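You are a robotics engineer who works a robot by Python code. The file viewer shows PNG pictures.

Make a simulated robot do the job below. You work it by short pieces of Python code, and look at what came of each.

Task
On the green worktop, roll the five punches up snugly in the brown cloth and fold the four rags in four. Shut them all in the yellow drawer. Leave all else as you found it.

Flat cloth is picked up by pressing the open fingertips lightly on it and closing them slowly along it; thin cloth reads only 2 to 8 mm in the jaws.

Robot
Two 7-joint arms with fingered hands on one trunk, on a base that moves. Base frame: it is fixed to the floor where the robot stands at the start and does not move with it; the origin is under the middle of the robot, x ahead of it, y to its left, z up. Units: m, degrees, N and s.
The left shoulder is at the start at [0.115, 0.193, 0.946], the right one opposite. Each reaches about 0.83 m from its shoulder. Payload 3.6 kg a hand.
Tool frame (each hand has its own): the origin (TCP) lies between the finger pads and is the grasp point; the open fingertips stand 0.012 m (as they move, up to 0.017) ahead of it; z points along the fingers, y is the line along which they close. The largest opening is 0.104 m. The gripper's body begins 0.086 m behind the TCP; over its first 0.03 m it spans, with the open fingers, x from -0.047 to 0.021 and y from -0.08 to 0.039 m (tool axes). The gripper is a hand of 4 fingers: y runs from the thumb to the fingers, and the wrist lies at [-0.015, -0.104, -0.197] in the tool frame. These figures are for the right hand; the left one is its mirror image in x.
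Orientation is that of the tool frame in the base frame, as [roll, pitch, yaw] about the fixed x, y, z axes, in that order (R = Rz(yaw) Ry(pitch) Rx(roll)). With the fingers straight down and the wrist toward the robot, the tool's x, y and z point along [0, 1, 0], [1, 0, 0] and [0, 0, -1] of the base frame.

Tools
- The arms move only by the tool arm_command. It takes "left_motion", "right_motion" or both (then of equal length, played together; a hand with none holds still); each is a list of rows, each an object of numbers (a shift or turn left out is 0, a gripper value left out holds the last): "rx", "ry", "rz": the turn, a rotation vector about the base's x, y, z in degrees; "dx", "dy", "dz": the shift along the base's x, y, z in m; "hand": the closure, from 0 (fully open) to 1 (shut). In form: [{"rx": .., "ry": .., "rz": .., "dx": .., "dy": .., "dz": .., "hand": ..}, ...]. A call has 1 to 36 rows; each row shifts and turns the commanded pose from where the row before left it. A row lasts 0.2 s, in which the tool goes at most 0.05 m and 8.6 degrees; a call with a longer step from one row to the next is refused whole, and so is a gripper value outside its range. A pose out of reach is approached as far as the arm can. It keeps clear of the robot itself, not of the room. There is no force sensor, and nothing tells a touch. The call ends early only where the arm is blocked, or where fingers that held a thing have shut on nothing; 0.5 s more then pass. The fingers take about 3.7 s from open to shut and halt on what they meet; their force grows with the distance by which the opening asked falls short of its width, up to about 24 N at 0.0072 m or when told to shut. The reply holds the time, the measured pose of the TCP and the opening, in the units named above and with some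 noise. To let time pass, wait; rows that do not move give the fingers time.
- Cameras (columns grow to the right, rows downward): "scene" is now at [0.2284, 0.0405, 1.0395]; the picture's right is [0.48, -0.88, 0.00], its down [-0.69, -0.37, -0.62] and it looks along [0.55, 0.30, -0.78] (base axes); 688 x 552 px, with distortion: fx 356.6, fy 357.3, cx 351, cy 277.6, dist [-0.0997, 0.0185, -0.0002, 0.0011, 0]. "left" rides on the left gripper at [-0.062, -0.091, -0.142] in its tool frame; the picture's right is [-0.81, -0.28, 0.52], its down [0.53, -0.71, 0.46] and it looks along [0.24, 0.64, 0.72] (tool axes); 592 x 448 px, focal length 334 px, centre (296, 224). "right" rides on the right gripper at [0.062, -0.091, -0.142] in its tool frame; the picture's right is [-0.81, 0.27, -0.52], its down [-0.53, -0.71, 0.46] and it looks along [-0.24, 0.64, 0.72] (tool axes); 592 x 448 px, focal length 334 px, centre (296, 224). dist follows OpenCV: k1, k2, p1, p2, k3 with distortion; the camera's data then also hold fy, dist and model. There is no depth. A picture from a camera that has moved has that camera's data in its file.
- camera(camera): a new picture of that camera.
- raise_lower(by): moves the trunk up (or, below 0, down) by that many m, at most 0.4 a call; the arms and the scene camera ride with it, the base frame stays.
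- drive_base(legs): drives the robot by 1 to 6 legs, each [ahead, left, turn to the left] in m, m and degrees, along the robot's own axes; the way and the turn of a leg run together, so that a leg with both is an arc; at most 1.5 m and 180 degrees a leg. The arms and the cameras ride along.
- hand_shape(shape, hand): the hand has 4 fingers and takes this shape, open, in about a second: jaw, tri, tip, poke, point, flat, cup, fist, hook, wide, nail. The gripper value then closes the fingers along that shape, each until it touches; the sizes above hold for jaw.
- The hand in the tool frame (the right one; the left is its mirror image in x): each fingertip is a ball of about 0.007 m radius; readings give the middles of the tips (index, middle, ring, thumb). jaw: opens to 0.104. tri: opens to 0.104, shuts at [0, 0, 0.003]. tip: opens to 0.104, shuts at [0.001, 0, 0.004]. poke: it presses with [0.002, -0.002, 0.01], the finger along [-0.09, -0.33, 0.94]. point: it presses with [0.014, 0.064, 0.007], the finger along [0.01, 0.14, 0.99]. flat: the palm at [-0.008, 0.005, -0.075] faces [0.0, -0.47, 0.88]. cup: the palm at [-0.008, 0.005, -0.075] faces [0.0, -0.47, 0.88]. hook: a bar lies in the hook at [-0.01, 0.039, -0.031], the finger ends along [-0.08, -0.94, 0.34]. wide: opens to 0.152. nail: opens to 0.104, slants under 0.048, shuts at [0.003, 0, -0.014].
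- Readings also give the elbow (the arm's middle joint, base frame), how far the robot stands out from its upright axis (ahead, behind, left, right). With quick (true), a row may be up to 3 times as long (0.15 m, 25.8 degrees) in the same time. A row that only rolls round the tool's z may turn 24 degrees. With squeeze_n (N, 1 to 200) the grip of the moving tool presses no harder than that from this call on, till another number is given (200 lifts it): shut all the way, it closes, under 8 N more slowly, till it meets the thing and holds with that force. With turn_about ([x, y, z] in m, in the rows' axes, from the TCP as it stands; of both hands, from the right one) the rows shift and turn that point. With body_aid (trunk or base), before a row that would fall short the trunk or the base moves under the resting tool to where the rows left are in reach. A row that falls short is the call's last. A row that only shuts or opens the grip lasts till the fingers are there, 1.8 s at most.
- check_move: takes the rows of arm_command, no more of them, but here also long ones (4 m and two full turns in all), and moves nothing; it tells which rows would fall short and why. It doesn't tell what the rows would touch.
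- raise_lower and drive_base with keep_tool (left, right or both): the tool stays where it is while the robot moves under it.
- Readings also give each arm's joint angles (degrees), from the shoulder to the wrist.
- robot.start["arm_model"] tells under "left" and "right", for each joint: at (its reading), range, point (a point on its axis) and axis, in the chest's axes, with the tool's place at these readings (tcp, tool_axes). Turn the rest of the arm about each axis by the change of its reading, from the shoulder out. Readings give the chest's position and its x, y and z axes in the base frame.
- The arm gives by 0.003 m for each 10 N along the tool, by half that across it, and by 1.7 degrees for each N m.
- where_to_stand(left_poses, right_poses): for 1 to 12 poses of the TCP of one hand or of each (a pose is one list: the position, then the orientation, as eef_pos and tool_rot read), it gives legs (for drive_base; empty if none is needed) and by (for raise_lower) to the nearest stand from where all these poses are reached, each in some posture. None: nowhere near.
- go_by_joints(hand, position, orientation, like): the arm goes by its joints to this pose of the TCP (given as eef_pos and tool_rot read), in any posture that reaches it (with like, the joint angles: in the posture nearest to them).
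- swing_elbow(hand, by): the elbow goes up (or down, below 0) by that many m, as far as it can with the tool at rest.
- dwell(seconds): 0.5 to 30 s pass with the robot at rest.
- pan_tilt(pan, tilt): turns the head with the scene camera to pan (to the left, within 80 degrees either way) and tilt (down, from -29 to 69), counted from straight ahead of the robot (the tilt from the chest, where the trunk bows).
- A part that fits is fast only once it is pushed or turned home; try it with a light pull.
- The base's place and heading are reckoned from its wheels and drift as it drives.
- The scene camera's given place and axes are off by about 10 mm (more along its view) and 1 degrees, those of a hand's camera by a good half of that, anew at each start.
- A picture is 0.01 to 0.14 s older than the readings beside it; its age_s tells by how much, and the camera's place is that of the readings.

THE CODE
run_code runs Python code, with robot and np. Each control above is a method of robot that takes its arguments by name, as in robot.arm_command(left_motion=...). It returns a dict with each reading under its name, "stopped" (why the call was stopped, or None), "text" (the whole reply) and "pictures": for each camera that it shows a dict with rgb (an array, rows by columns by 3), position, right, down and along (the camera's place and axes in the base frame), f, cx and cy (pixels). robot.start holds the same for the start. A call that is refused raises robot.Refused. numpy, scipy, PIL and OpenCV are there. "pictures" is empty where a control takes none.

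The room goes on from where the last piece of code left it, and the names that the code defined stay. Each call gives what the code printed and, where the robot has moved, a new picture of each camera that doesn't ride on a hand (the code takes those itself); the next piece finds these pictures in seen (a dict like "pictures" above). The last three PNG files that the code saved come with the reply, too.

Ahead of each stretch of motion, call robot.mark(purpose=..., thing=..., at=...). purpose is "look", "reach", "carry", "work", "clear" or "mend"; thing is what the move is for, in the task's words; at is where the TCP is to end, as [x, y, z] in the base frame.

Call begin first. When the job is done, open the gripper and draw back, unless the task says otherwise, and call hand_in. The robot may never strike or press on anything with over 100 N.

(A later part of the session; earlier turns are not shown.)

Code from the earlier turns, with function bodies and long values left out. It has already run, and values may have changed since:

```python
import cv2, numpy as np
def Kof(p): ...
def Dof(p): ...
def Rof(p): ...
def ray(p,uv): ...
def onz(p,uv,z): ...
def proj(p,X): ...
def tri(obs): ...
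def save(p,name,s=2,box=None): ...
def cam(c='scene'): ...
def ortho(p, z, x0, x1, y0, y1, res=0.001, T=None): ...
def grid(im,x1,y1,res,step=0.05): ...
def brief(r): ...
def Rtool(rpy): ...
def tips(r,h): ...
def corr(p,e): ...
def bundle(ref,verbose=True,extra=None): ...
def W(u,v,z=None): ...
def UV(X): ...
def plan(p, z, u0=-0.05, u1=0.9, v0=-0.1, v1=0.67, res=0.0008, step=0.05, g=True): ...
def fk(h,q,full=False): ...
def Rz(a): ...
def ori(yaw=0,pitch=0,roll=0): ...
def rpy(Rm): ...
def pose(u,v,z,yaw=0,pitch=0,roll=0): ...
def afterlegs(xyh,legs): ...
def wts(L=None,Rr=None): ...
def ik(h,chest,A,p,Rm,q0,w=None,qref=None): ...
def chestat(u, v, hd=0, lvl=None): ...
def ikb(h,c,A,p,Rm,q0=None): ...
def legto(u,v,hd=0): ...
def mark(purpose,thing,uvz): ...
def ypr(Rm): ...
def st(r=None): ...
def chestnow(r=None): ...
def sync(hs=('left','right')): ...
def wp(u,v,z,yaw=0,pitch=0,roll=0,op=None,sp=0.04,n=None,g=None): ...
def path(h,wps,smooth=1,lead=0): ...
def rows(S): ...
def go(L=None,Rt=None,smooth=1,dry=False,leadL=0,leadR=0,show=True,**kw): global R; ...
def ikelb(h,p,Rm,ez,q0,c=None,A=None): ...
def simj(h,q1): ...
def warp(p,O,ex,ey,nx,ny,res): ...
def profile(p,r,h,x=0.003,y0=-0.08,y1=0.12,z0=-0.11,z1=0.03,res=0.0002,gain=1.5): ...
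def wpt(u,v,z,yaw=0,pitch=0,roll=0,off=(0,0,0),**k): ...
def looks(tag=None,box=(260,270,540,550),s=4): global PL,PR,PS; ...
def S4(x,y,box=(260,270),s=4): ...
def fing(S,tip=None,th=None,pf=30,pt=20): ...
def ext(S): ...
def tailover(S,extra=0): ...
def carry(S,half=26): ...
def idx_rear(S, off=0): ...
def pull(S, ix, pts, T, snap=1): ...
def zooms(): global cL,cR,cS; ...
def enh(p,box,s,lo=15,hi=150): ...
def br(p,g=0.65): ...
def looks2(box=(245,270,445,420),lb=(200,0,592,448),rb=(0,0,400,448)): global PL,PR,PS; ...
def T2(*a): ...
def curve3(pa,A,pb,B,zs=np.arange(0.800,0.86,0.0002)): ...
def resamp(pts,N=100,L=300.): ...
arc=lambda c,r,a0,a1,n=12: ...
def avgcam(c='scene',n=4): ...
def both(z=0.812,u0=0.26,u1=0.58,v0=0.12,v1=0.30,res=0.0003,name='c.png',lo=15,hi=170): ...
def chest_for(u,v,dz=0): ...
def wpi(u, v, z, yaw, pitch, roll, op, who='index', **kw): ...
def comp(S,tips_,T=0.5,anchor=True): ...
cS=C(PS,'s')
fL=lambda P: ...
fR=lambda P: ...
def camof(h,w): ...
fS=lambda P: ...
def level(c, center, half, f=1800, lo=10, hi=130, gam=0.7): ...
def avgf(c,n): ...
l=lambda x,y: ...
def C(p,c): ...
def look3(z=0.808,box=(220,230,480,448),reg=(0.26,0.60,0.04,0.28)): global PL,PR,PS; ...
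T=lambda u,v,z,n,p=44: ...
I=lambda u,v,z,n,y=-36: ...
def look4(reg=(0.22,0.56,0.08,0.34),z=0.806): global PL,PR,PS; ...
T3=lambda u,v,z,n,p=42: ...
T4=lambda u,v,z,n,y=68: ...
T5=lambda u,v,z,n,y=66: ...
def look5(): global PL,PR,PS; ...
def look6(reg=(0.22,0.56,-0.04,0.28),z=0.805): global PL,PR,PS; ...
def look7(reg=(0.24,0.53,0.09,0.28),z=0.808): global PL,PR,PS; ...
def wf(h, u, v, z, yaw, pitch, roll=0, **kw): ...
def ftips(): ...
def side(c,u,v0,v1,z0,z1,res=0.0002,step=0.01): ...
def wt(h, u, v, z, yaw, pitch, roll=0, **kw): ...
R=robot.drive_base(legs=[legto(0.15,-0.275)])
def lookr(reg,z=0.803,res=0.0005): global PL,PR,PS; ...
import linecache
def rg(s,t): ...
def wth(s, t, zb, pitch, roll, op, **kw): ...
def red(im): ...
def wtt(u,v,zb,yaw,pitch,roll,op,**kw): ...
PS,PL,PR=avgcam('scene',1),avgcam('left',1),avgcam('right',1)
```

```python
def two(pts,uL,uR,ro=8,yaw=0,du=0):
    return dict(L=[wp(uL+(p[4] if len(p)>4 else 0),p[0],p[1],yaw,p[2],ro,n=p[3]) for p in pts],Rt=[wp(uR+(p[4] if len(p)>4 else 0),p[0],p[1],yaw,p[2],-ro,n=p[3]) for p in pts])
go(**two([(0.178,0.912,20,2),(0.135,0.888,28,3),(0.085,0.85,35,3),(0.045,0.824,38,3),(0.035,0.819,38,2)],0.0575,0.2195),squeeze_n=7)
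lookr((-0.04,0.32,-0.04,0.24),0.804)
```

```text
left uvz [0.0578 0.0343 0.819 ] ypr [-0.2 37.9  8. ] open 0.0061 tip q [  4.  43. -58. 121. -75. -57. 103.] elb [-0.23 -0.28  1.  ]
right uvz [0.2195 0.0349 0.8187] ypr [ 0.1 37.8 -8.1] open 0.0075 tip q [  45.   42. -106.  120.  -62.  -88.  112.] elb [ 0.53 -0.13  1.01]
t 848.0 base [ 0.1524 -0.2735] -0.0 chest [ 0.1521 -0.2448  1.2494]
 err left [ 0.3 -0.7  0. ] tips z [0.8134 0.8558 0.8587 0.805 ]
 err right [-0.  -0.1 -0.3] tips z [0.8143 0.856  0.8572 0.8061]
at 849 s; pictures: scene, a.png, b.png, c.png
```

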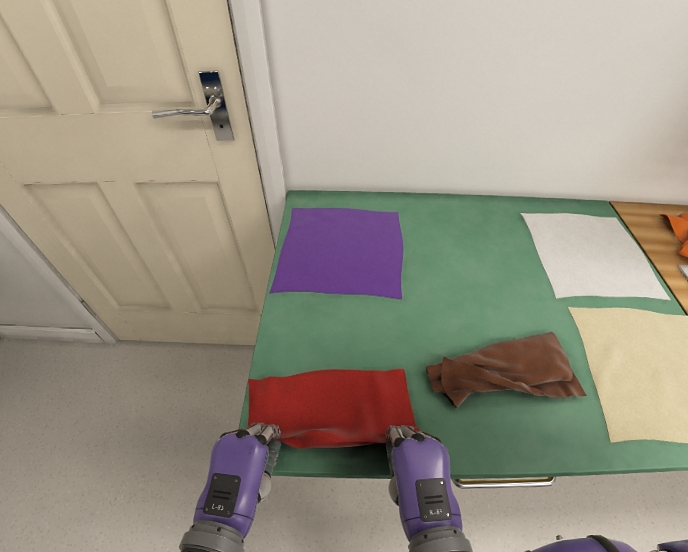

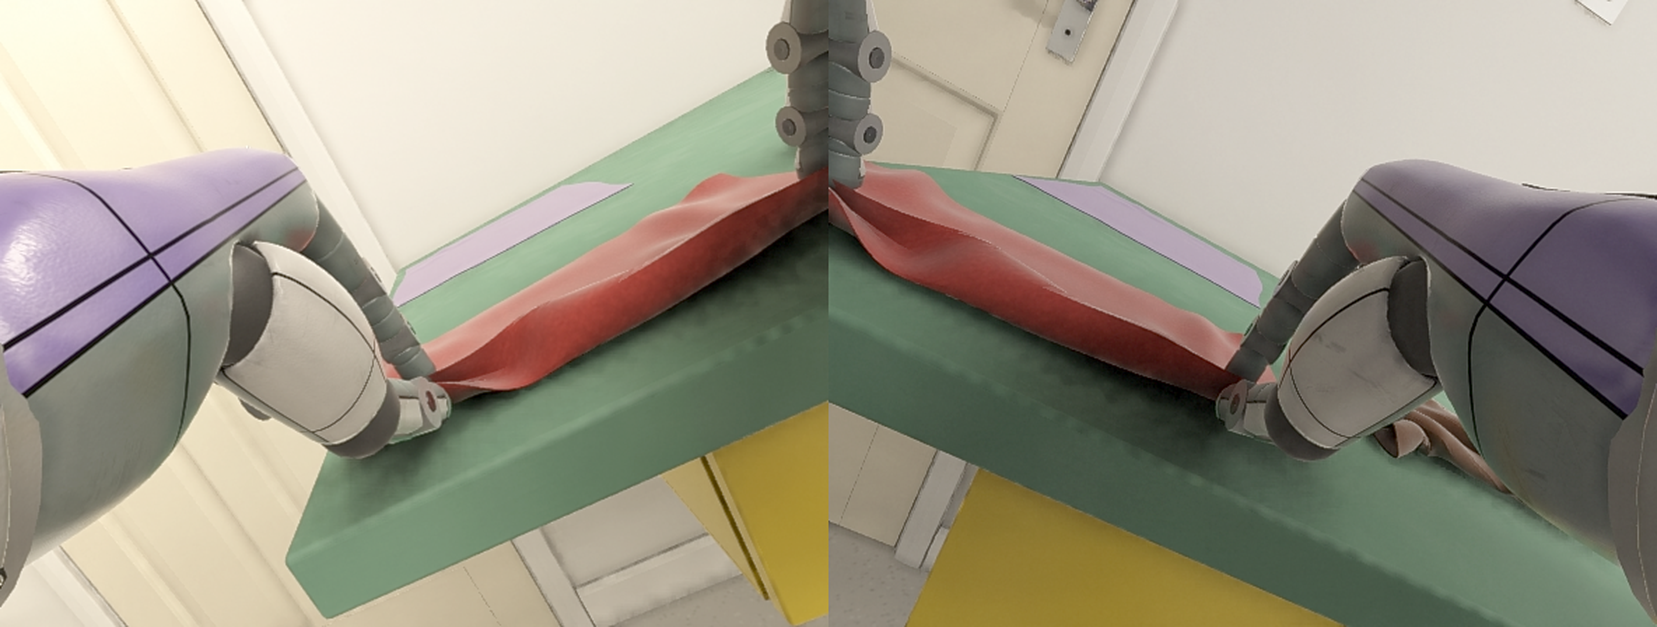

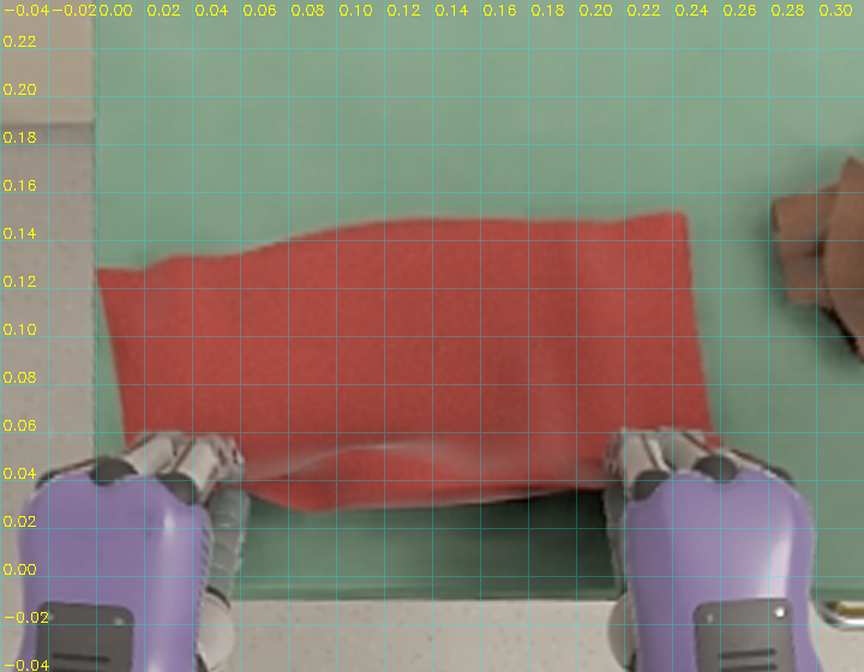

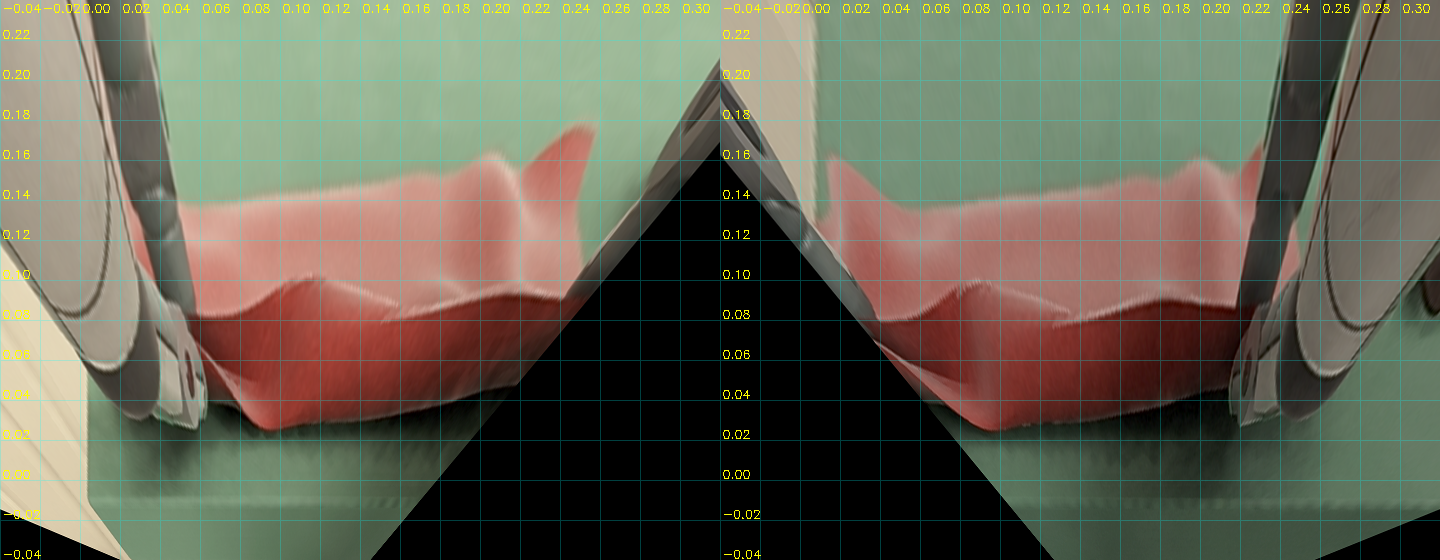

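```python
ftips()
mark('clear','red rag',(0.22,0.06,0.90))
def thumbs(pts,uL,uR,ro=8,yaw=0):
    return dict(L=[wpi(uL,p[0],p[1],yaw,p[2],ro,p[3],who='thumb',n=p[4]) for p in pts],Rt=[wpi(uR,p[0],p[1],yaw,p[2],-ro,p[3],who='thumb',n=p[4]) for p in pts])
go(**thumbs([(0.028,0.8135,38,0.03,5),(0.016,0.8135,37,0.045,3),(0.000,0.822,33,0.052,2),(0.0,0.86,24,0.054,3),(0.03,0.895,14,0.054,3)],0.059,0.218),squeeze_n=7)
lookr((-0.04,0.32,-0.04,0.24),0.804)
```

```text
left [[0.0593, 0.0406, 0.8204], [0.0417, -0.0019, 0.8628], [0.0237, -0.007, 0.8657], [0.0588, 0.0285, 0.812]]
right [[0.2173, 0.0416, 0.8213], [0.2355, -0.0015, 0.863], [0.2533, -0.006, 0.8642], [0.2197, 0.03, 0.8131]]
rows 16 left hand would fall short: row 15, 16 (row 15: joint 4 at its end (1 is at the shoulder); short by 0.015 m and 3.0 degrees; the last pose is in reach with the trunk moved by 0.05 m; with body_aid the robot looks for a place from which the rows are in reach)
right hand would fall short: row 16 (row 16: joint 4 at its end (1 is at the shoulder); short by 0.015 m and 3.0 degrees; the last pose is in reach with the trunk moved by 0.05 m; with body_aid the robot looks for a place from which the rows are in reach)
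left fingertips at the last pose, as now bent (base frame): [[0.424, 0.077, 0.905], [0.413, 0.051, 0.962], [0.397, 0.043, 0.966], [0.428, 0.063, 0.903]]
right fingertips at the last pose, as now bent (base frame): [[0.573, 0.124, 0.906], [0.597, 0.107, 0.962], [0.615, 0.109, 0.965], [0.579, 0.111, 0.903]]
Traceback (most recent call last):
  File "code298", line 5, in <module>
    go(**thumbs([(0.028,0.8135,38,0.03,5),(0.016,0.8135,37,0.045,3),(0.000,0.822,33,0.052,2),(0.0,0.86,24,0.054,3),(0.03,0.895,14,0.054,3)],0.059,0.218),squeeze_n=7)
    ~~^^^^^^^^^^^^^^^^^^^^^^^^^^^^^^^^^^^^^^^^^^^^^^^^^^^^^^^^^^^^^^^^^^^^^^^^^^^^^^^^^^^^^^^^^^^^^^^^^^^^^^^^^^^^^^^^^^^^^^^^^^^^^^^^^^^^^^^^^^^^^^^^^^^^^^^^^^^^^^^
  File "code14", line 45, in go
    if not ok: raise RuntimeError('check failed')
               ^^^^^^^^^^^^^^^^^^^^^^^^^^^^^^^^^^
RuntimeError: check failed
at 849 s; pictures: scene
```

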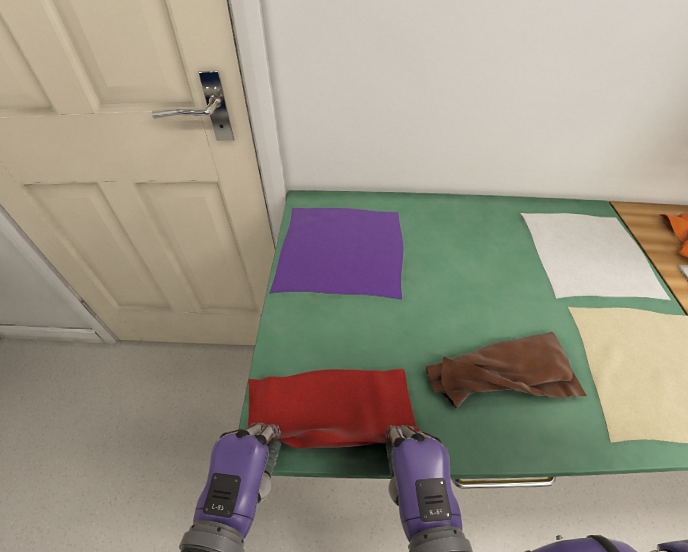

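```python
a=thumbs([(0.028,0.8135,38,0.03,5),(0.016,0.8135,37,0.045,3),(0.000,0.822,35,0.052,2),(0.005,0.855,30,0.054,3),(0.06,0.875,22,0.054,3)],0.059,0.218)
a['L']+=[wp(0.052,0.2,0.885,-1,10,8,n=4),wp(0.050,0.33,0.865,-2,2,8,n=4)];a['Rt']+=[wp(0.218,0.2,0.885,-1,10,-8,n=4),wp(0.218,0.325,0.865,-2,2,-8,n=4)]
mark('clear','red rag',(0.218,0.325,0.865))
go(**a,squeeze_n=7)
lookr((-0.04,0.32,-0.02,0.60),0.802,0.0007)
```

```text
left uvz [0.0499 0.3296 0.8641] ypr [-1.9  2.1  8.1] open 0.0531 tip q [ 62.  26. -47.  84.  27. -62.  42.] elb [-0.16 -0.02  1.04]
right uvz [0.2182 0.3252 0.864 ] ypr [-2.   2.2 -7.9] open 0.0534 tip q [ 82.  29. -82.  84.  32. -57.  72.] elb [0.47 0.03 1.11]
t 855.0 base [ 0.1524 -0.2735] -0.0 chest [ 0.152  -0.2444  1.2489]
 err left [-0.1 -0.4 -0.9] tips z [0.8542 0.9022 0.9083 0.8528]
 err right [ 0.2  0.2 -1. ] tips z [0.8548 0.9023 0.9091 0.8527]
at 855 s; pictures: scene, a.png, b.png, c.png
```

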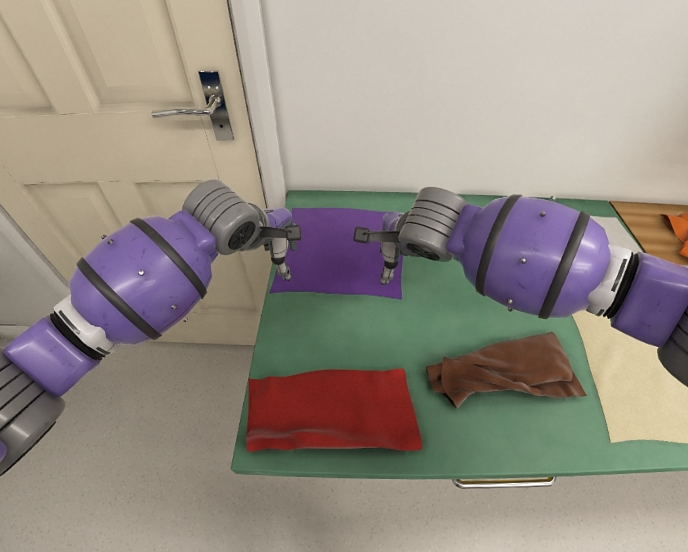

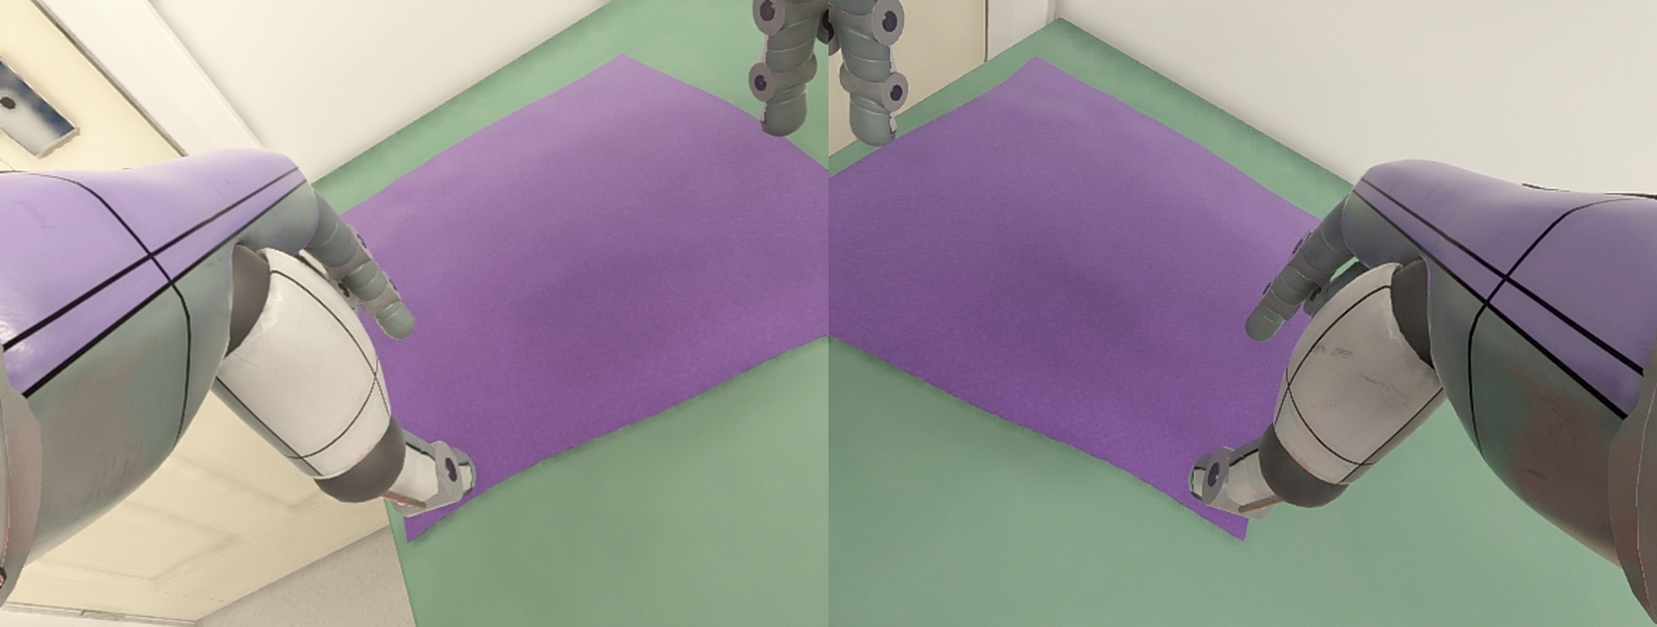

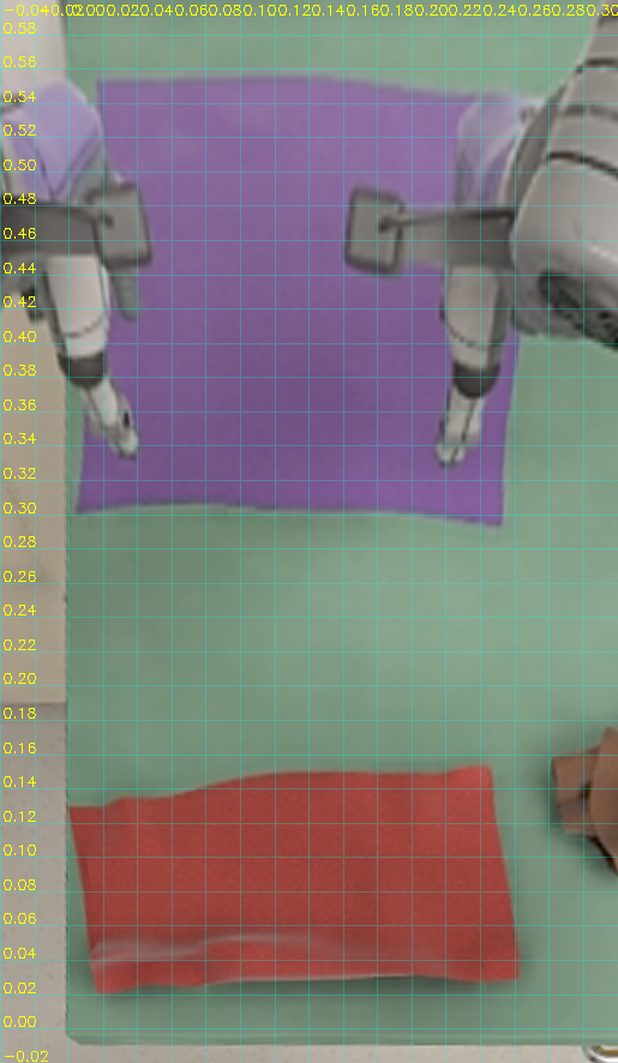

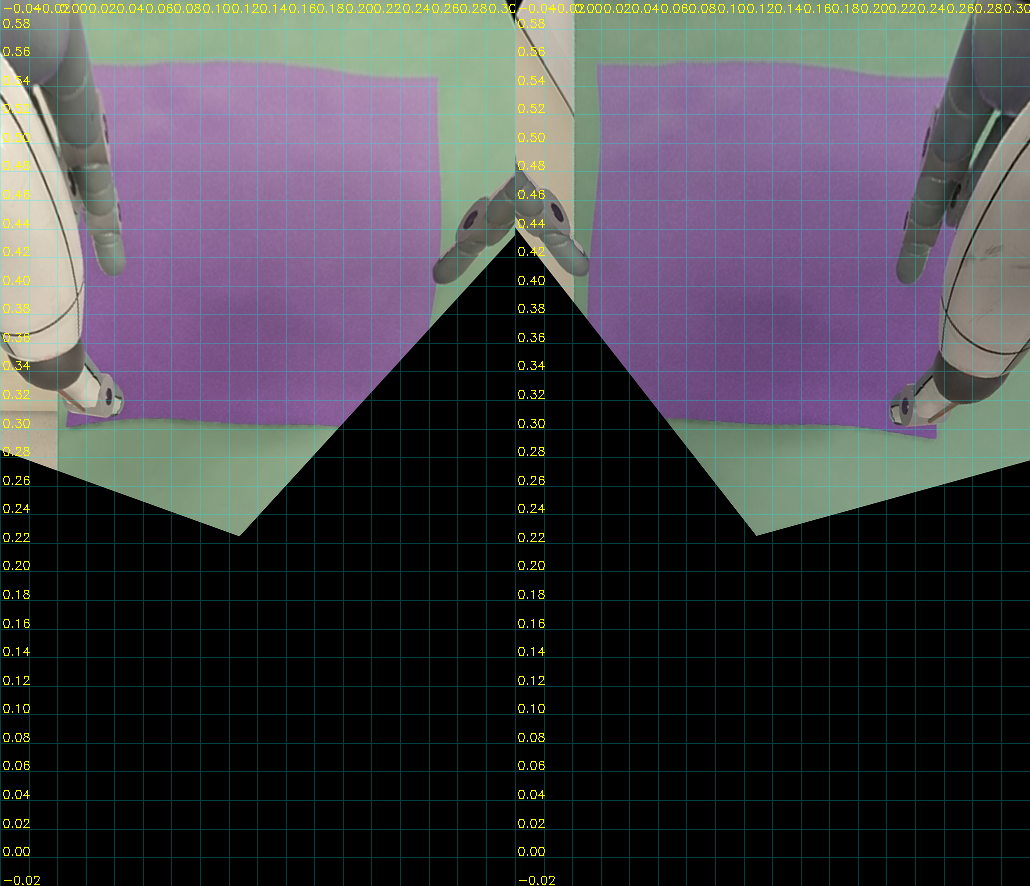

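```python
mark('reach','purple rag',(0.226,0.423,0.8105))
R=robot.drive_base(legs=[legto(0.145,-0.19)]);sync();st()
def pinch2(pL,pR,yaw,z=0.8102,op=0.048,pitch=0.9,pre=None):
    go(L=(pre or {}).get('L',[])+[wp(*pL,z+0.013,yaw,pitch,8,op=op,n=3),wp(*pL,z,yaw,pitch,8,n=2),wp(*pL,z,yaw,pitch,8,n=1)],
       Rt=(pre or {}).get('Rt',[])+[wp(*pR,z+0.013,yaw,pitch,-8,op=op,n=3),wp(*pR,z,yaw,pitch,-8,n=2),wp(*pR,z,yaw,pitch,-8,n=1)])
    ftips()
def close2(pL,pR,yaw,z=0.8102,pitch=0.9):
    go(L=[wp(*pL,z,yaw,pitch,8,g=1,n=12),wp(*pL,z+0.0012,yaw,pitch,8,g=1,n=2)],Rt=[wp(*pR,z,yaw,pitch,-8,g=1,n=12),wp(*pR,z+0.0012,yaw,pitch,-8,g=1,n=2)],smooth=0,squeeze_n=7)
    ftips()
pinch2((0.052,0.430),(0.226,0.423),-2)
lookr((-0.04,0.32,0.25,0.60),0.802,0.0006)
```

```text
left uvz [0.0385 0.4115 0.8635] ypr [-1.6  2.1  8.1] open 0.0531 tip q [ 62.  26. -47.  84.  27. -62.  42.] elb [-0.17  0.06  1.04]
right uvz [0.207  0.4081 0.8634] ypr [-1.6  1.9 -8. ] open 0.0534 tip q [ 82.  29. -82.  84.  32. -57.  72.] elb [0.46 0.11 1.11]
t 856.4 base [ 0.1424 -0.1911] 0.3 chest [ 0.1442 -0.1621  1.2489]
left uvz [0.0524 0.4297 0.8129] ypr [-2.2  1.   8.2] open 0.0476 tip q [ 63.  19. -49.  68.  26. -53.  38.] elb [-0.13  0.07  1.03]
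right uvz [0.2261 0.4226 0.8129] ypr [-2.1  1.1 -7.9] open 0.0484 tip q [ 78.  26. -82.  72.  32. -48.  68.] elb [0.45 0.11 1.09]
t 858.0 base [ 0.1423 -0.1906] 0.3 chest [ 0.1442 -0.1634  1.2491]
 err left [ 0.4 -0.3  2.7] tips z [0.802  0.8511 0.8572 0.8017]
 err right [ 0.1 -0.4  2.7] tips z [0.8022 0.8513 0.8582 0.8024]
left [[0.0543, 0.4607, 0.809], [0.0367, 0.4256, 0.8581], [0.019, 0.4228, 0.8642], [0.0516, 0.3978, 0.8087]]
right [[0.2267, 0.4538, 0.8092], [0.2406, 0.4168, 0.8583], [0.2577, 0.4132, 0.8652], [0.2253, 0.3904, 0.8094]]
at 858 s; pictures: scene, a.png, b.png, c.png
```

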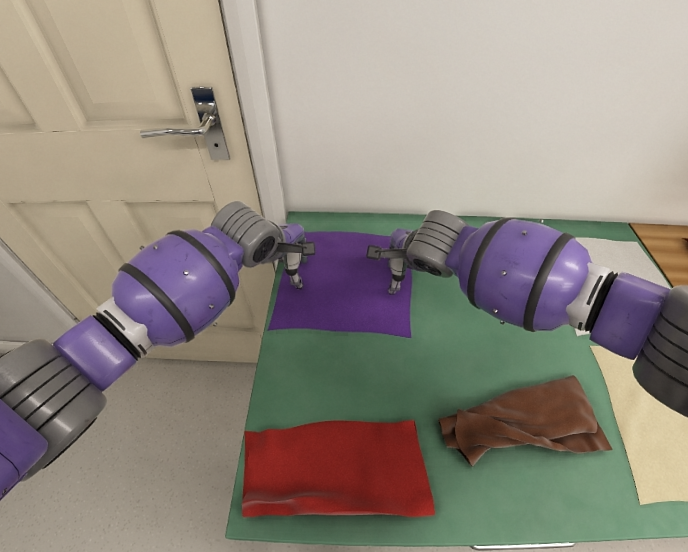

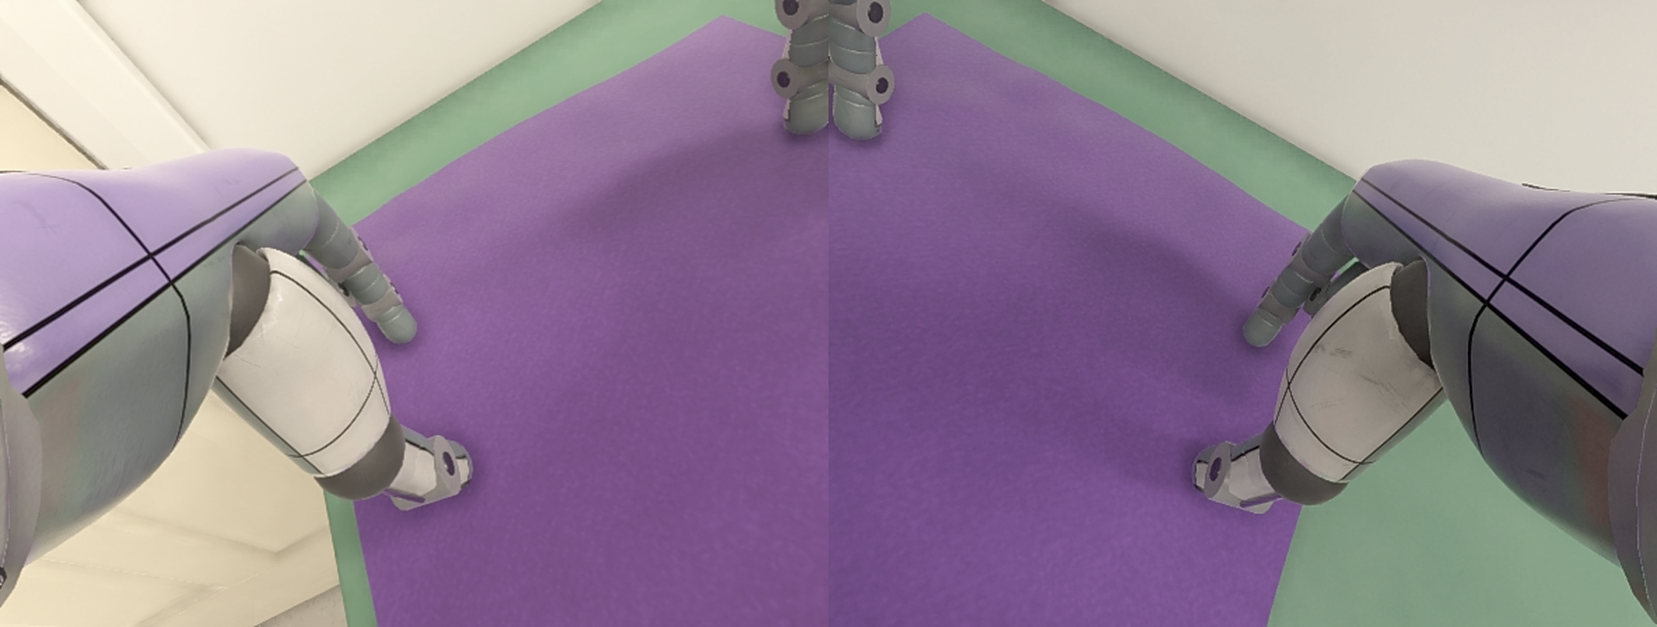

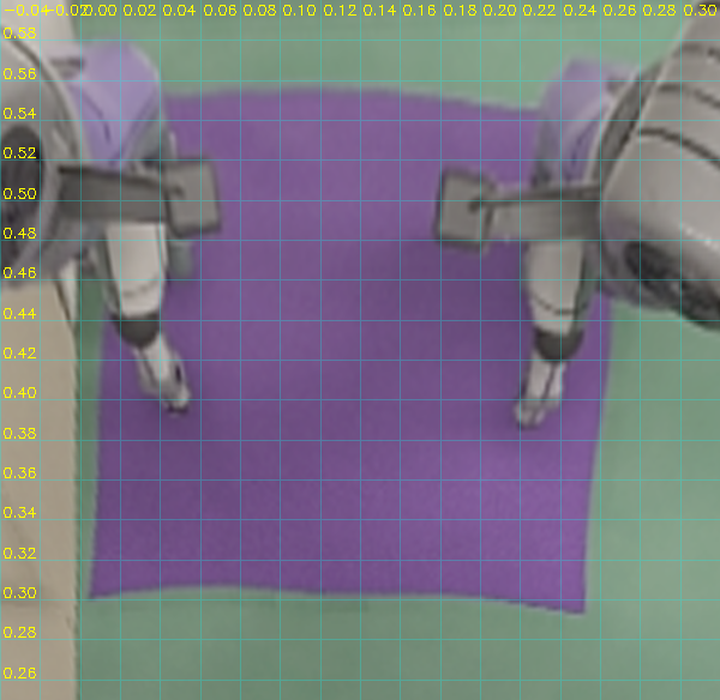

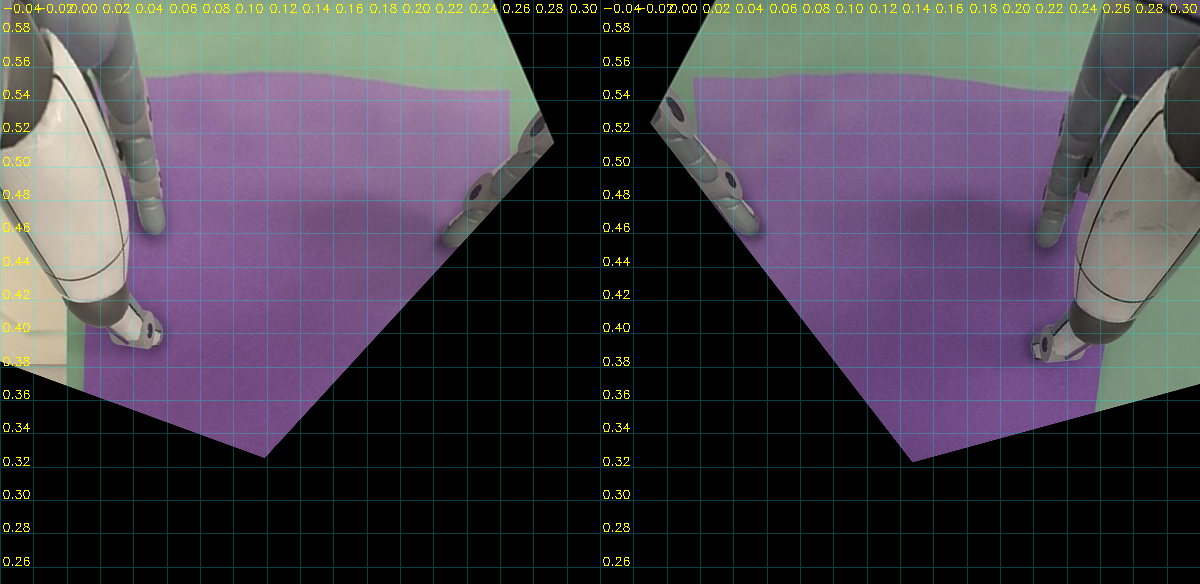

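```python
close2((0.052,0.430),(0.226,0.423),-2)
PS,PL,PR=avgcam('scene',1),avgcam('left',1),avgcam('right',1);zooms()
save(np.hstack([br(PL)['rgb'],br(PR)['rgb']]),'a.png',1.4)
save(plan(br(cS),0.802,-0.04,0.32,0.25,0.6,res=0.0005,step=0.02),'b.png',1.2)
```

```text
left uvz [0.0519 0.4295 0.813 ] ypr [-2.1  1.   8.2] open 0.0 tip q [ 63.  19. -49.  69.  26. -53.  38.] elb [-0.13  0.07  1.03]
right uvz [0.2262 0.4229 0.813 ] ypr [-2.1  1.  -8. ] open 0.0 tip q [ 78.  26. -82.  72.  32. -48.  68.] elb [0.45 0.11 1.09]
t 869.3 base [ 0.1423 -0.1906] 0.3 chest [ 0.1442 -0.163   1.2489]
 err left [-0.1 -0.5  1.6] tips z [0.8022 0.8629 0.8678 0.803 ]
 err right [ 0.2 -0.1  1.6] tips z [0.8017 0.8623 0.8673 0.8015]
left [[0.0547, 0.4346, 0.8092], [0.035, 0.4271, 0.8699], [0.018, 0.4249, 0.8748], [0.052, 0.4241, 0.81]]
right [[0.225, 0.428, 0.8087], [0.2431, 0.4186, 0.8693], [0.2594, 0.416, 0.8743], [0.2248, 0.4191, 0.8085]]
at 872 s; pictures: scene, a.png, b.png
```

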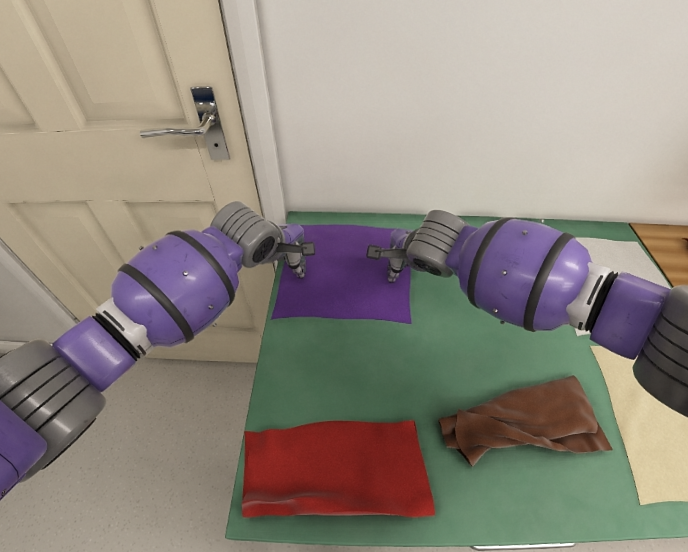

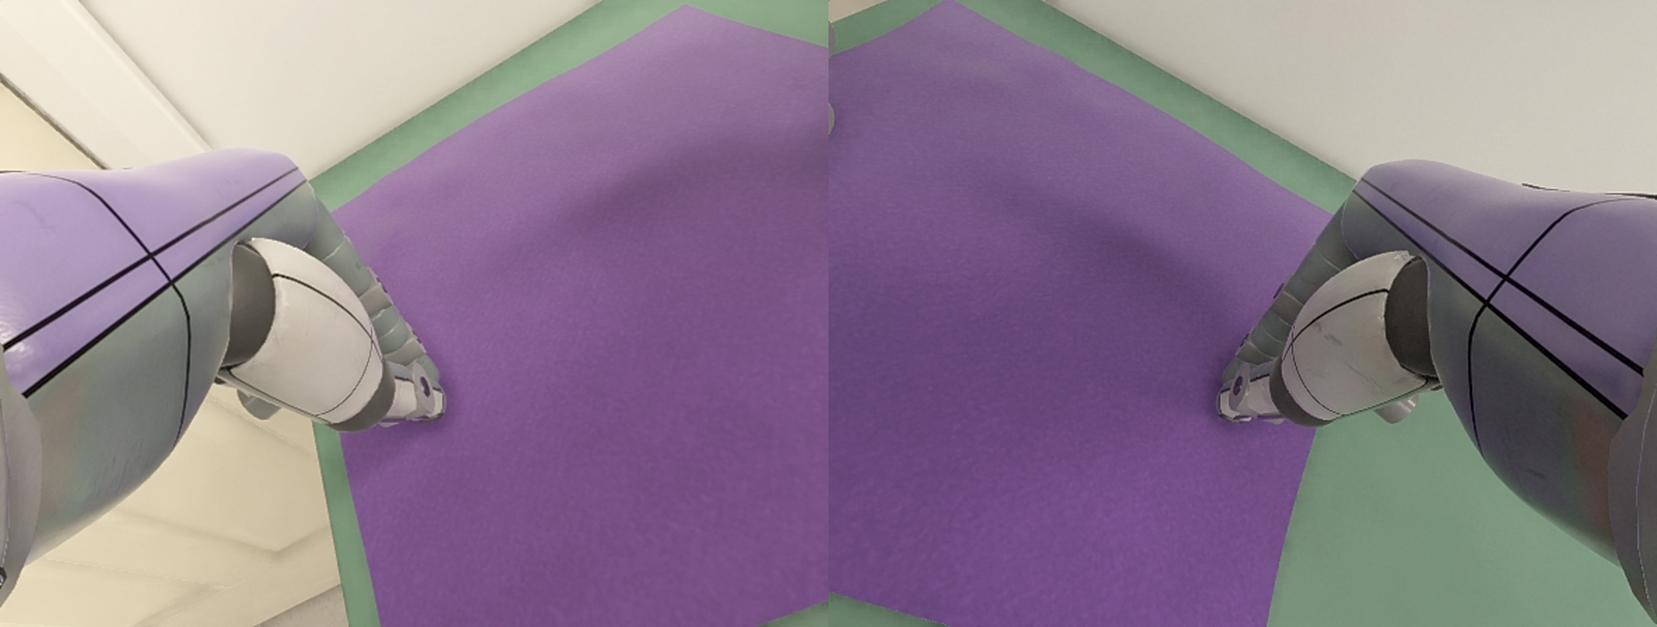

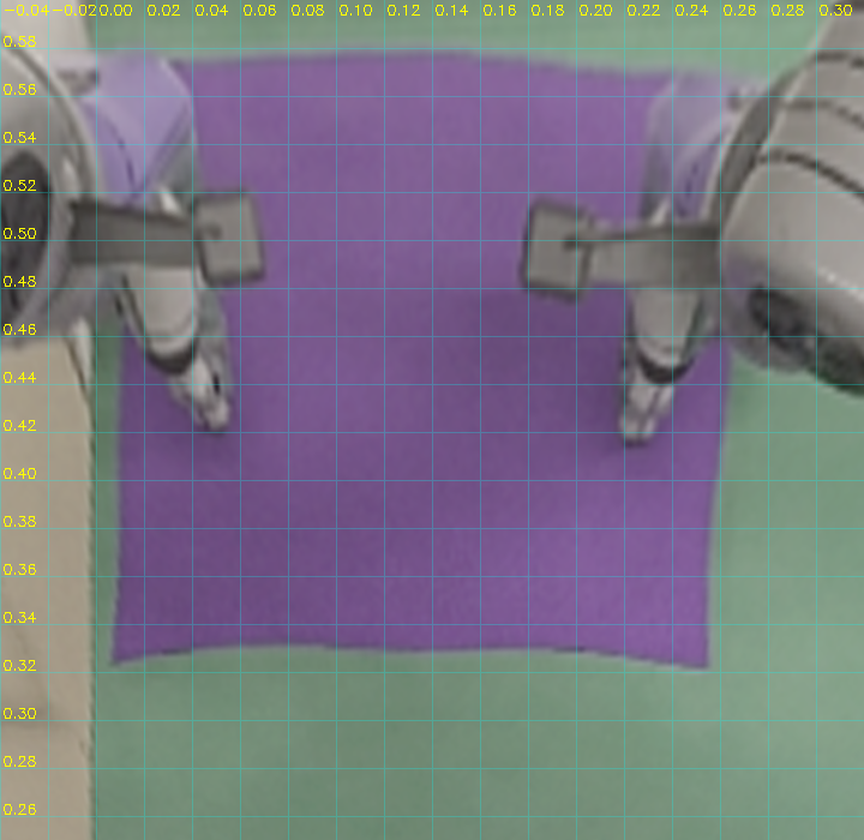

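```python
import re
ks=sorted([k for k in linecache.cache if k.startswith('code')],key=lambda k:int(k[4:]))
n=0
for k in ks[:120]:
    s=''.join(linecache.cache[k][2])
    if ('g=1' in s or 'op=0,' in s or 'op=0.0,' in s) and 'go(' in s and ('cloth' in s or 'squeeze' in s):
        print('-----',k);print('\n'.join(l[:330] for l in s.split('\n') if re.search(r'go\(|Rt=|L=|mark|hand_shape',l))[:900]);n+=1
        if n>=14: break
```

```text
----- code19
go(L=[wp(0.1185,0.2935,0.7928,n=2)]);print(R['left_fingertips'])
go(L=[wp(0.1185,0.2935,0.7928,op=0,n=1)],squeeze_n=8);print(R['left_fingertips'])
mark('carry','the first punch',(0.1185,0.2935,0.83))
go(L=[wp(0.1185,0.2935,0.83,sp=0.008)]);print(R['left_fingertips'])
----- code20
mark('reach','the nearest punch behind the brown cloth',(0.402,0.348,0.7925))
R=robot.hand_shape(shape='nail',hand='right');CMD['right'][2]=0.0
go(Rt=[wp(0.402,0.348,0.83,-5,op=0.024,n=14),wp(0.402,0.348,0.81,-5,sp=0.01),wp(0.402,0.348,0.7925,-5,sp=0.005)]);print(R['right_fingertips'])
go(Rt=[wp(0.402,0.348,0.7925,-5,op=0,n=1)],squeeze_n=8);print(R['right_fingertips'])
mark('carry','a punch to the brown cloth',(0.426,0.25,0.795))
go(Rt=[wp(0.402,0.348,0.825,-5,sp=0.008),wp(0.426,0.25,0.825,0,sp=0.025)]);print(R['right_fingertips'])
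----- code23
go(Rt=[wp(0.447,0.4075,0.808,-2.6,sp=0.014),wp(0.447,0.4075,0.7927,-2.6,sp=0.005)],show=False)
go(Rt=[wp(0.447,0.4075,0.7927,-2.6,op=0,n=1)],squeeze_n=8);print(R['right_fingertips'])
mark('carry','a punch onto the brown cloth',(0.4245,0.240,0.807))
go(Rt=[wp(0.447,0.4075,0.825,-2.6,sp=0.008),wp(0.4245,0.240,0.828,0,sp=0.03),wp(0.4245,0.240,0.812,0,sp=0.008)]);print(R['right_fingertips'])
----- code26
go(Rt=[wpt(0.325,0.520,0.822,93.3,0,30,NR,sp=0.012),wpt(0.325,0.520,0.8058,93.3,0,30,NR,sp=0.005)])
go(Rt=[wpt(0.325,0.520,0.8058,93.3,0,30,NR,op=0,n=1)],squeeze_n=8);print(R['right_fingertips'])
mark('carry','a punch onto the brown cloth',(0.435,0.249,0.81))
go(Rt=[wpt(0.325,0.520,0.84,93.3,0,30,NR,sp=0.008),wpt(0.426,0.249,0.845,0,0,30,NR),wpt(0.426,0.249,0.83,0,0,30,NR,sp=0.008)]);print(R['right_fingertips'],UV(tips(R,'right')))
----- code31
mark('reach','the fifth punch',(0.156,0.559,0.7932))
go(L=[wp(0.157,0.515,0.826,0,-2,n=2),wp(0.156,0.548,0.826,-1.3,0,op=0.023,n=15),wp(0.156,0.5585,0.812,-1.3,1,n=3),wp(0.156,0.5585,0.7932,-1.3,1,sp=0.005)]);print(UV(tips(R,'left')))
go(L=[wp(0.156,0.5585,0.7932,-1.3,1,op=0,n=1)],squeeze_n=8);print(R['left_fingertips'])
mark('carry','the fifth punch onto the brown cloth',(0.421,0.246,0.81))
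go(L=[wp(0.156,0.555,0.83,-1.3,1,sp=0.008),wpt(0.423,0.2452,0.855,1,1,0,NL),wpt(0.423,0.2452,0.834,1,1,0,NL,sp=0.01)]);print(UV(tips(R,'left')))
----- code34
go(L=[wp(0.305,0.2975,0.82,0,1.3,sp=0.012),wp(0.305,0.2975,0.8098,0,1.3,sp=0.004)],Rt=[wp(0.513,0.293,0.82,0,2.5,sp=0.012),wp(0.513,0.293,0.8095,0,2.5,sp=0.004)])
mark('work','the far edge of the brown cloth',(0.513,0.279,0.81))
go(L=[wp(0.305,0.2835,0.8098,0,1.3,op=0,n=10),wp(0.305,0.2835,0.8098,0,1.3,n=2)],Rt=[wp(0.513,0.279,0.8095,0,2.5,op=0,n=10),wp(0.513,0.279,0.8095,0,2.5,n=2)],smooth=0,squeeze_n=15)
----- code38
go(L=[wp(0.308,0.287,0.818,0,0.5,sp=0.008),wp(0.308,0.287,0.8112,0,0.5,sp=0.003)])
go(L=[wp(0.308,0.267,0.8108,0,0.5,op=0,n=13),wp(0.308,0.267,0.8108,0,0.5,n=2)],smooth=0,squeeze_n=20)
go(L=[wp(0.306,0.278,0.833,0,0.5,sp=0.005)])
----- code65
mark('mend','near edge of the brown cloth',(0.298,0.054,0.811))
go(L=[wp(0.298,0.054,0.8108,0,1.5,n=3),wp(0.298,0.054,0.8108,0,1.5,n=1),wp(0.298,0.054,0.8108,0,1.5,g=1,n=11),wp(0.298,0.054,0.8108,0,1.5,n=2)],
   Rt=[wp(0.498,0.051,0.8108,0,1.5,n=3),wp(0.498,0.051,0.8108,0,1.5,n=1),wp(0.498,0.051,0.8108,0,1.5,g=1,n=11),wp(0.498,0.051,0.8108,0,1.5,n=2)],squeeze_n=20)
----- code74
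go(L=[wp(0.299,0.058,0.8112,0,1,g=1,n=11),wp(0.299,0.058,0.8112,0,1,n=2)],smooth=0,squeeze_n=20)
PL=cam('left');Image.fromarray(enh(PL,(220,180,420,380),4,15,190)).save('a.png')
----- code77
go(L=[wp(0.305,0.072,0.8130,0,1,g=1,n=11),wp(0.305,0.072,0.8130,0,1,n=2)],smooth=0,squeeze_n=20)
PL=avgcam('left');cL=C(PL,'l');Image.fromarray(enh(PL,(220,180,420,380),4,15,190)).save('a.png')
----- code86
go(L=[wp(0.314,0.2545,0.8121,0,0.3,g=1,n=8),wp(0.314,0.2545,0.8121,0,0.3,n=2)],squeeze_n=15,smooth=0)
PL=avgcam('left');cL=C(PL,'l');Image.fromarray(enh(PL,(220,180,420,380),4,15,190)).save('a.png')
----- code92
go(L=[wp(0.341,0.258,0.8120,-88,0,g=1,n=12),wp(0.341,0.258,0.8120,-88,0,n=1)],squeeze_n=4,smooth=0)
PL=avgcam('left');cL=C(PL,'l');Image.fromarray(enh(PL,(220,180,420,380),4,15,190)).save('a.png')
----- code108
go(L=[wp(0.321,0.039,0.8119,-88,0.8,n=1),wp(0.331,0.0393,0.8118,-88,0.8,g=1,n=10),wp(0.331,0.0393,0.8118,-88,0.8,n=1)],Rt=[wp(0.503,0.036,0.8119,88,0.8,n=1),wp(0.493,0.0363,0.8118,88,0.8,g=1,n=10),wp(0.493,0.0363,0.8118,88,0.8,n=1)],squeeze_n=4,smooth=0)
PL=cam('left');PR=cam('right');zooms();a=np.hstack([enh(PL,(230,190,400,380),4,15,190),enh(PR,(192,190,362,380),4,15,170)])
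----- code117
go(Rt=[wp(0.429,0.173,0.8145,-7,0.5,g=1,n=2),wp(0.429,0.173,0.8255,-7,0.5,n=6),wp(0.429,0.173,0.8255,-7,0.5,n=3)],squeeze_n=6,smooth=0)
at 872 s; pictures: none, as the robot has not moved
```

```python
pL,pR=(0.052,0.453),(0.224,0.449)
mark('mend','purple rag',(*pR,0.811))
go(L=[wp(0.052,0.433,0.822,-2,0.5,8,op=0.012,n=2),wp(*pL,0.822,-1,-0.4,8,op=0.064,n=9),wp(*pL,0.8112,-1,-0.4,8,n=3),wp(*pL,0.8112,-1,-0.4,8,n=1)],
   Rt=[wp(0.226,0.426,0.822,-2,0.5,-8,op=0.012,n=2),wp(*pR,0.822,-1,-0.4,-8,op=0.064,n=9),wp(*pR,0.8112,-1,-0.4,-8,n=3),wp(*pR,0.8112,-1,-0.4,-8,n=1)],smooth=0,squeeze_n=7)
ftips();print(R['left_fingertips'],R['right_fingertips'])
go(L=[wp(*pL,0.8110,-1,-0.4,8,op=0.050,n=4)],Rt=[wp(*pR,0.8110,-1,-0.4,-8,op=0.050,n=4)],smooth=0,squeeze_n=7)
ftips();print(R['left_fingertips'],R['right_fingertips'])
PS,PL,PR=avgcam('scene',1),avgcam('left',1),avgcam('right',1);zooms()
save(np.hstack([br(PL)['rgb'],br(PR)['rgb']]),'a.png',1.4)
save(plan(br(cS),0.802,-0.04,0.32,0.25,0.6,res=0.0005,step=0.02),'b.png',1.2)
```

```text
left uvz [0.0527 0.4512 0.8124] ypr [-1.2 -0.2  8.1] open 0.065 tip q [ 66.  16. -48.  59.  28. -51.  35.] elb [-0.11  0.09  1.04]
right uvz [0.2241 0.4477 0.8123] ypr [-1.1 -0.1 -7.8] open 0.0647 tip q [ 81.  22. -82.  62.  39. -44.  60.] elb [0.43 0.12 1.1 ]
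t 876.3 base [ 0.1423 -0.1906] 0.3 chest [ 0.1442 -0.1628  1.249 ]
 err left [ 0.7 -1.8  1.2] tips z [0.8011 0.8503 0.8562 0.8023]
 err right [ 0.1 -1.3  1.1] tips z [0.8014 0.8505 0.8562 0.8025]
left [[0.0546, 0.4905, 0.8081], [0.0376, 0.4491, 0.8573], [0.02, 0.4449, 0.8632], [0.0526, 0.4117, 0.8093]]
right [[0.2248, 0.4863, 0.8084], [0.2401, 0.4431, 0.8575], [0.2558, 0.4401, 0.8632], [0.2225, 0.4078, 0.8095]]
[[-0.0005, 0.0394, 0.0043], [0.0086, -0.0026, -0.0466], [0.0251, -0.0072, -0.0549], [-0.0003, -0.0395, 0.0033]] [[-0.0005, 0.0386, 0.0038], [-0.0098, -0.0044, -0.047], [-0.0246, -0.0071, -0.0547], [0.0004, -0.0399, 0.003]]
left uvz [0.0523 0.4512 0.8123] ypr [-1.1 -0.2  8.1] open 0.0371 tip q [ 66.  16. -48.  59.  28. -51.  35.] elb [-0.11  0.09  1.04]
right uvz [0.2244 0.4477 0.8122] ypr [-1.1 -0.1 -7.8] open 0.0371 tip q [ 81.  22. -82.  62.  39. -44.  60.] elb [0.43 0.12 1.1 ]
t 879.2 base [ 0.1423 -0.1906] 0.3 chest [ 0.1442 -0.1628  1.249 ]
 err left [ 0.3 -1.8  1.3] tips z [0.8017 0.8553 0.861  0.8034]
 err right [ 0.4 -1.3  1.2] tips z [0.8021 0.8563 0.8613 0.8041]
left [[0.054, 0.4735, 0.8087], [0.0361, 0.4481, 0.8623], [0.0188, 0.4448, 0.868], [0.0524, 0.4277, 0.8104]]
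right [[0.2232, 0.4718, 0.8091], [0.2405, 0.4435, 0.8633], [0.2568, 0.4406, 0.8683], [0.2241, 0.4268, 0.8111]]
[[-0.0008, 0.0223, 0.0037], [0.0089, -0.0036, -0.0518], [0.0252, -0.0073, -0.0598], [-0.0003, -0.0235, 0.002]] [[0.0012, 0.0241, 0.0033], [-0.0091, -0.004, -0.0528], [-0.0246, -0.0066, -0.06], [-0.0002, -0.0209, 0.0011]]
at 880 s; pictures: scene, a.png, b.png
```

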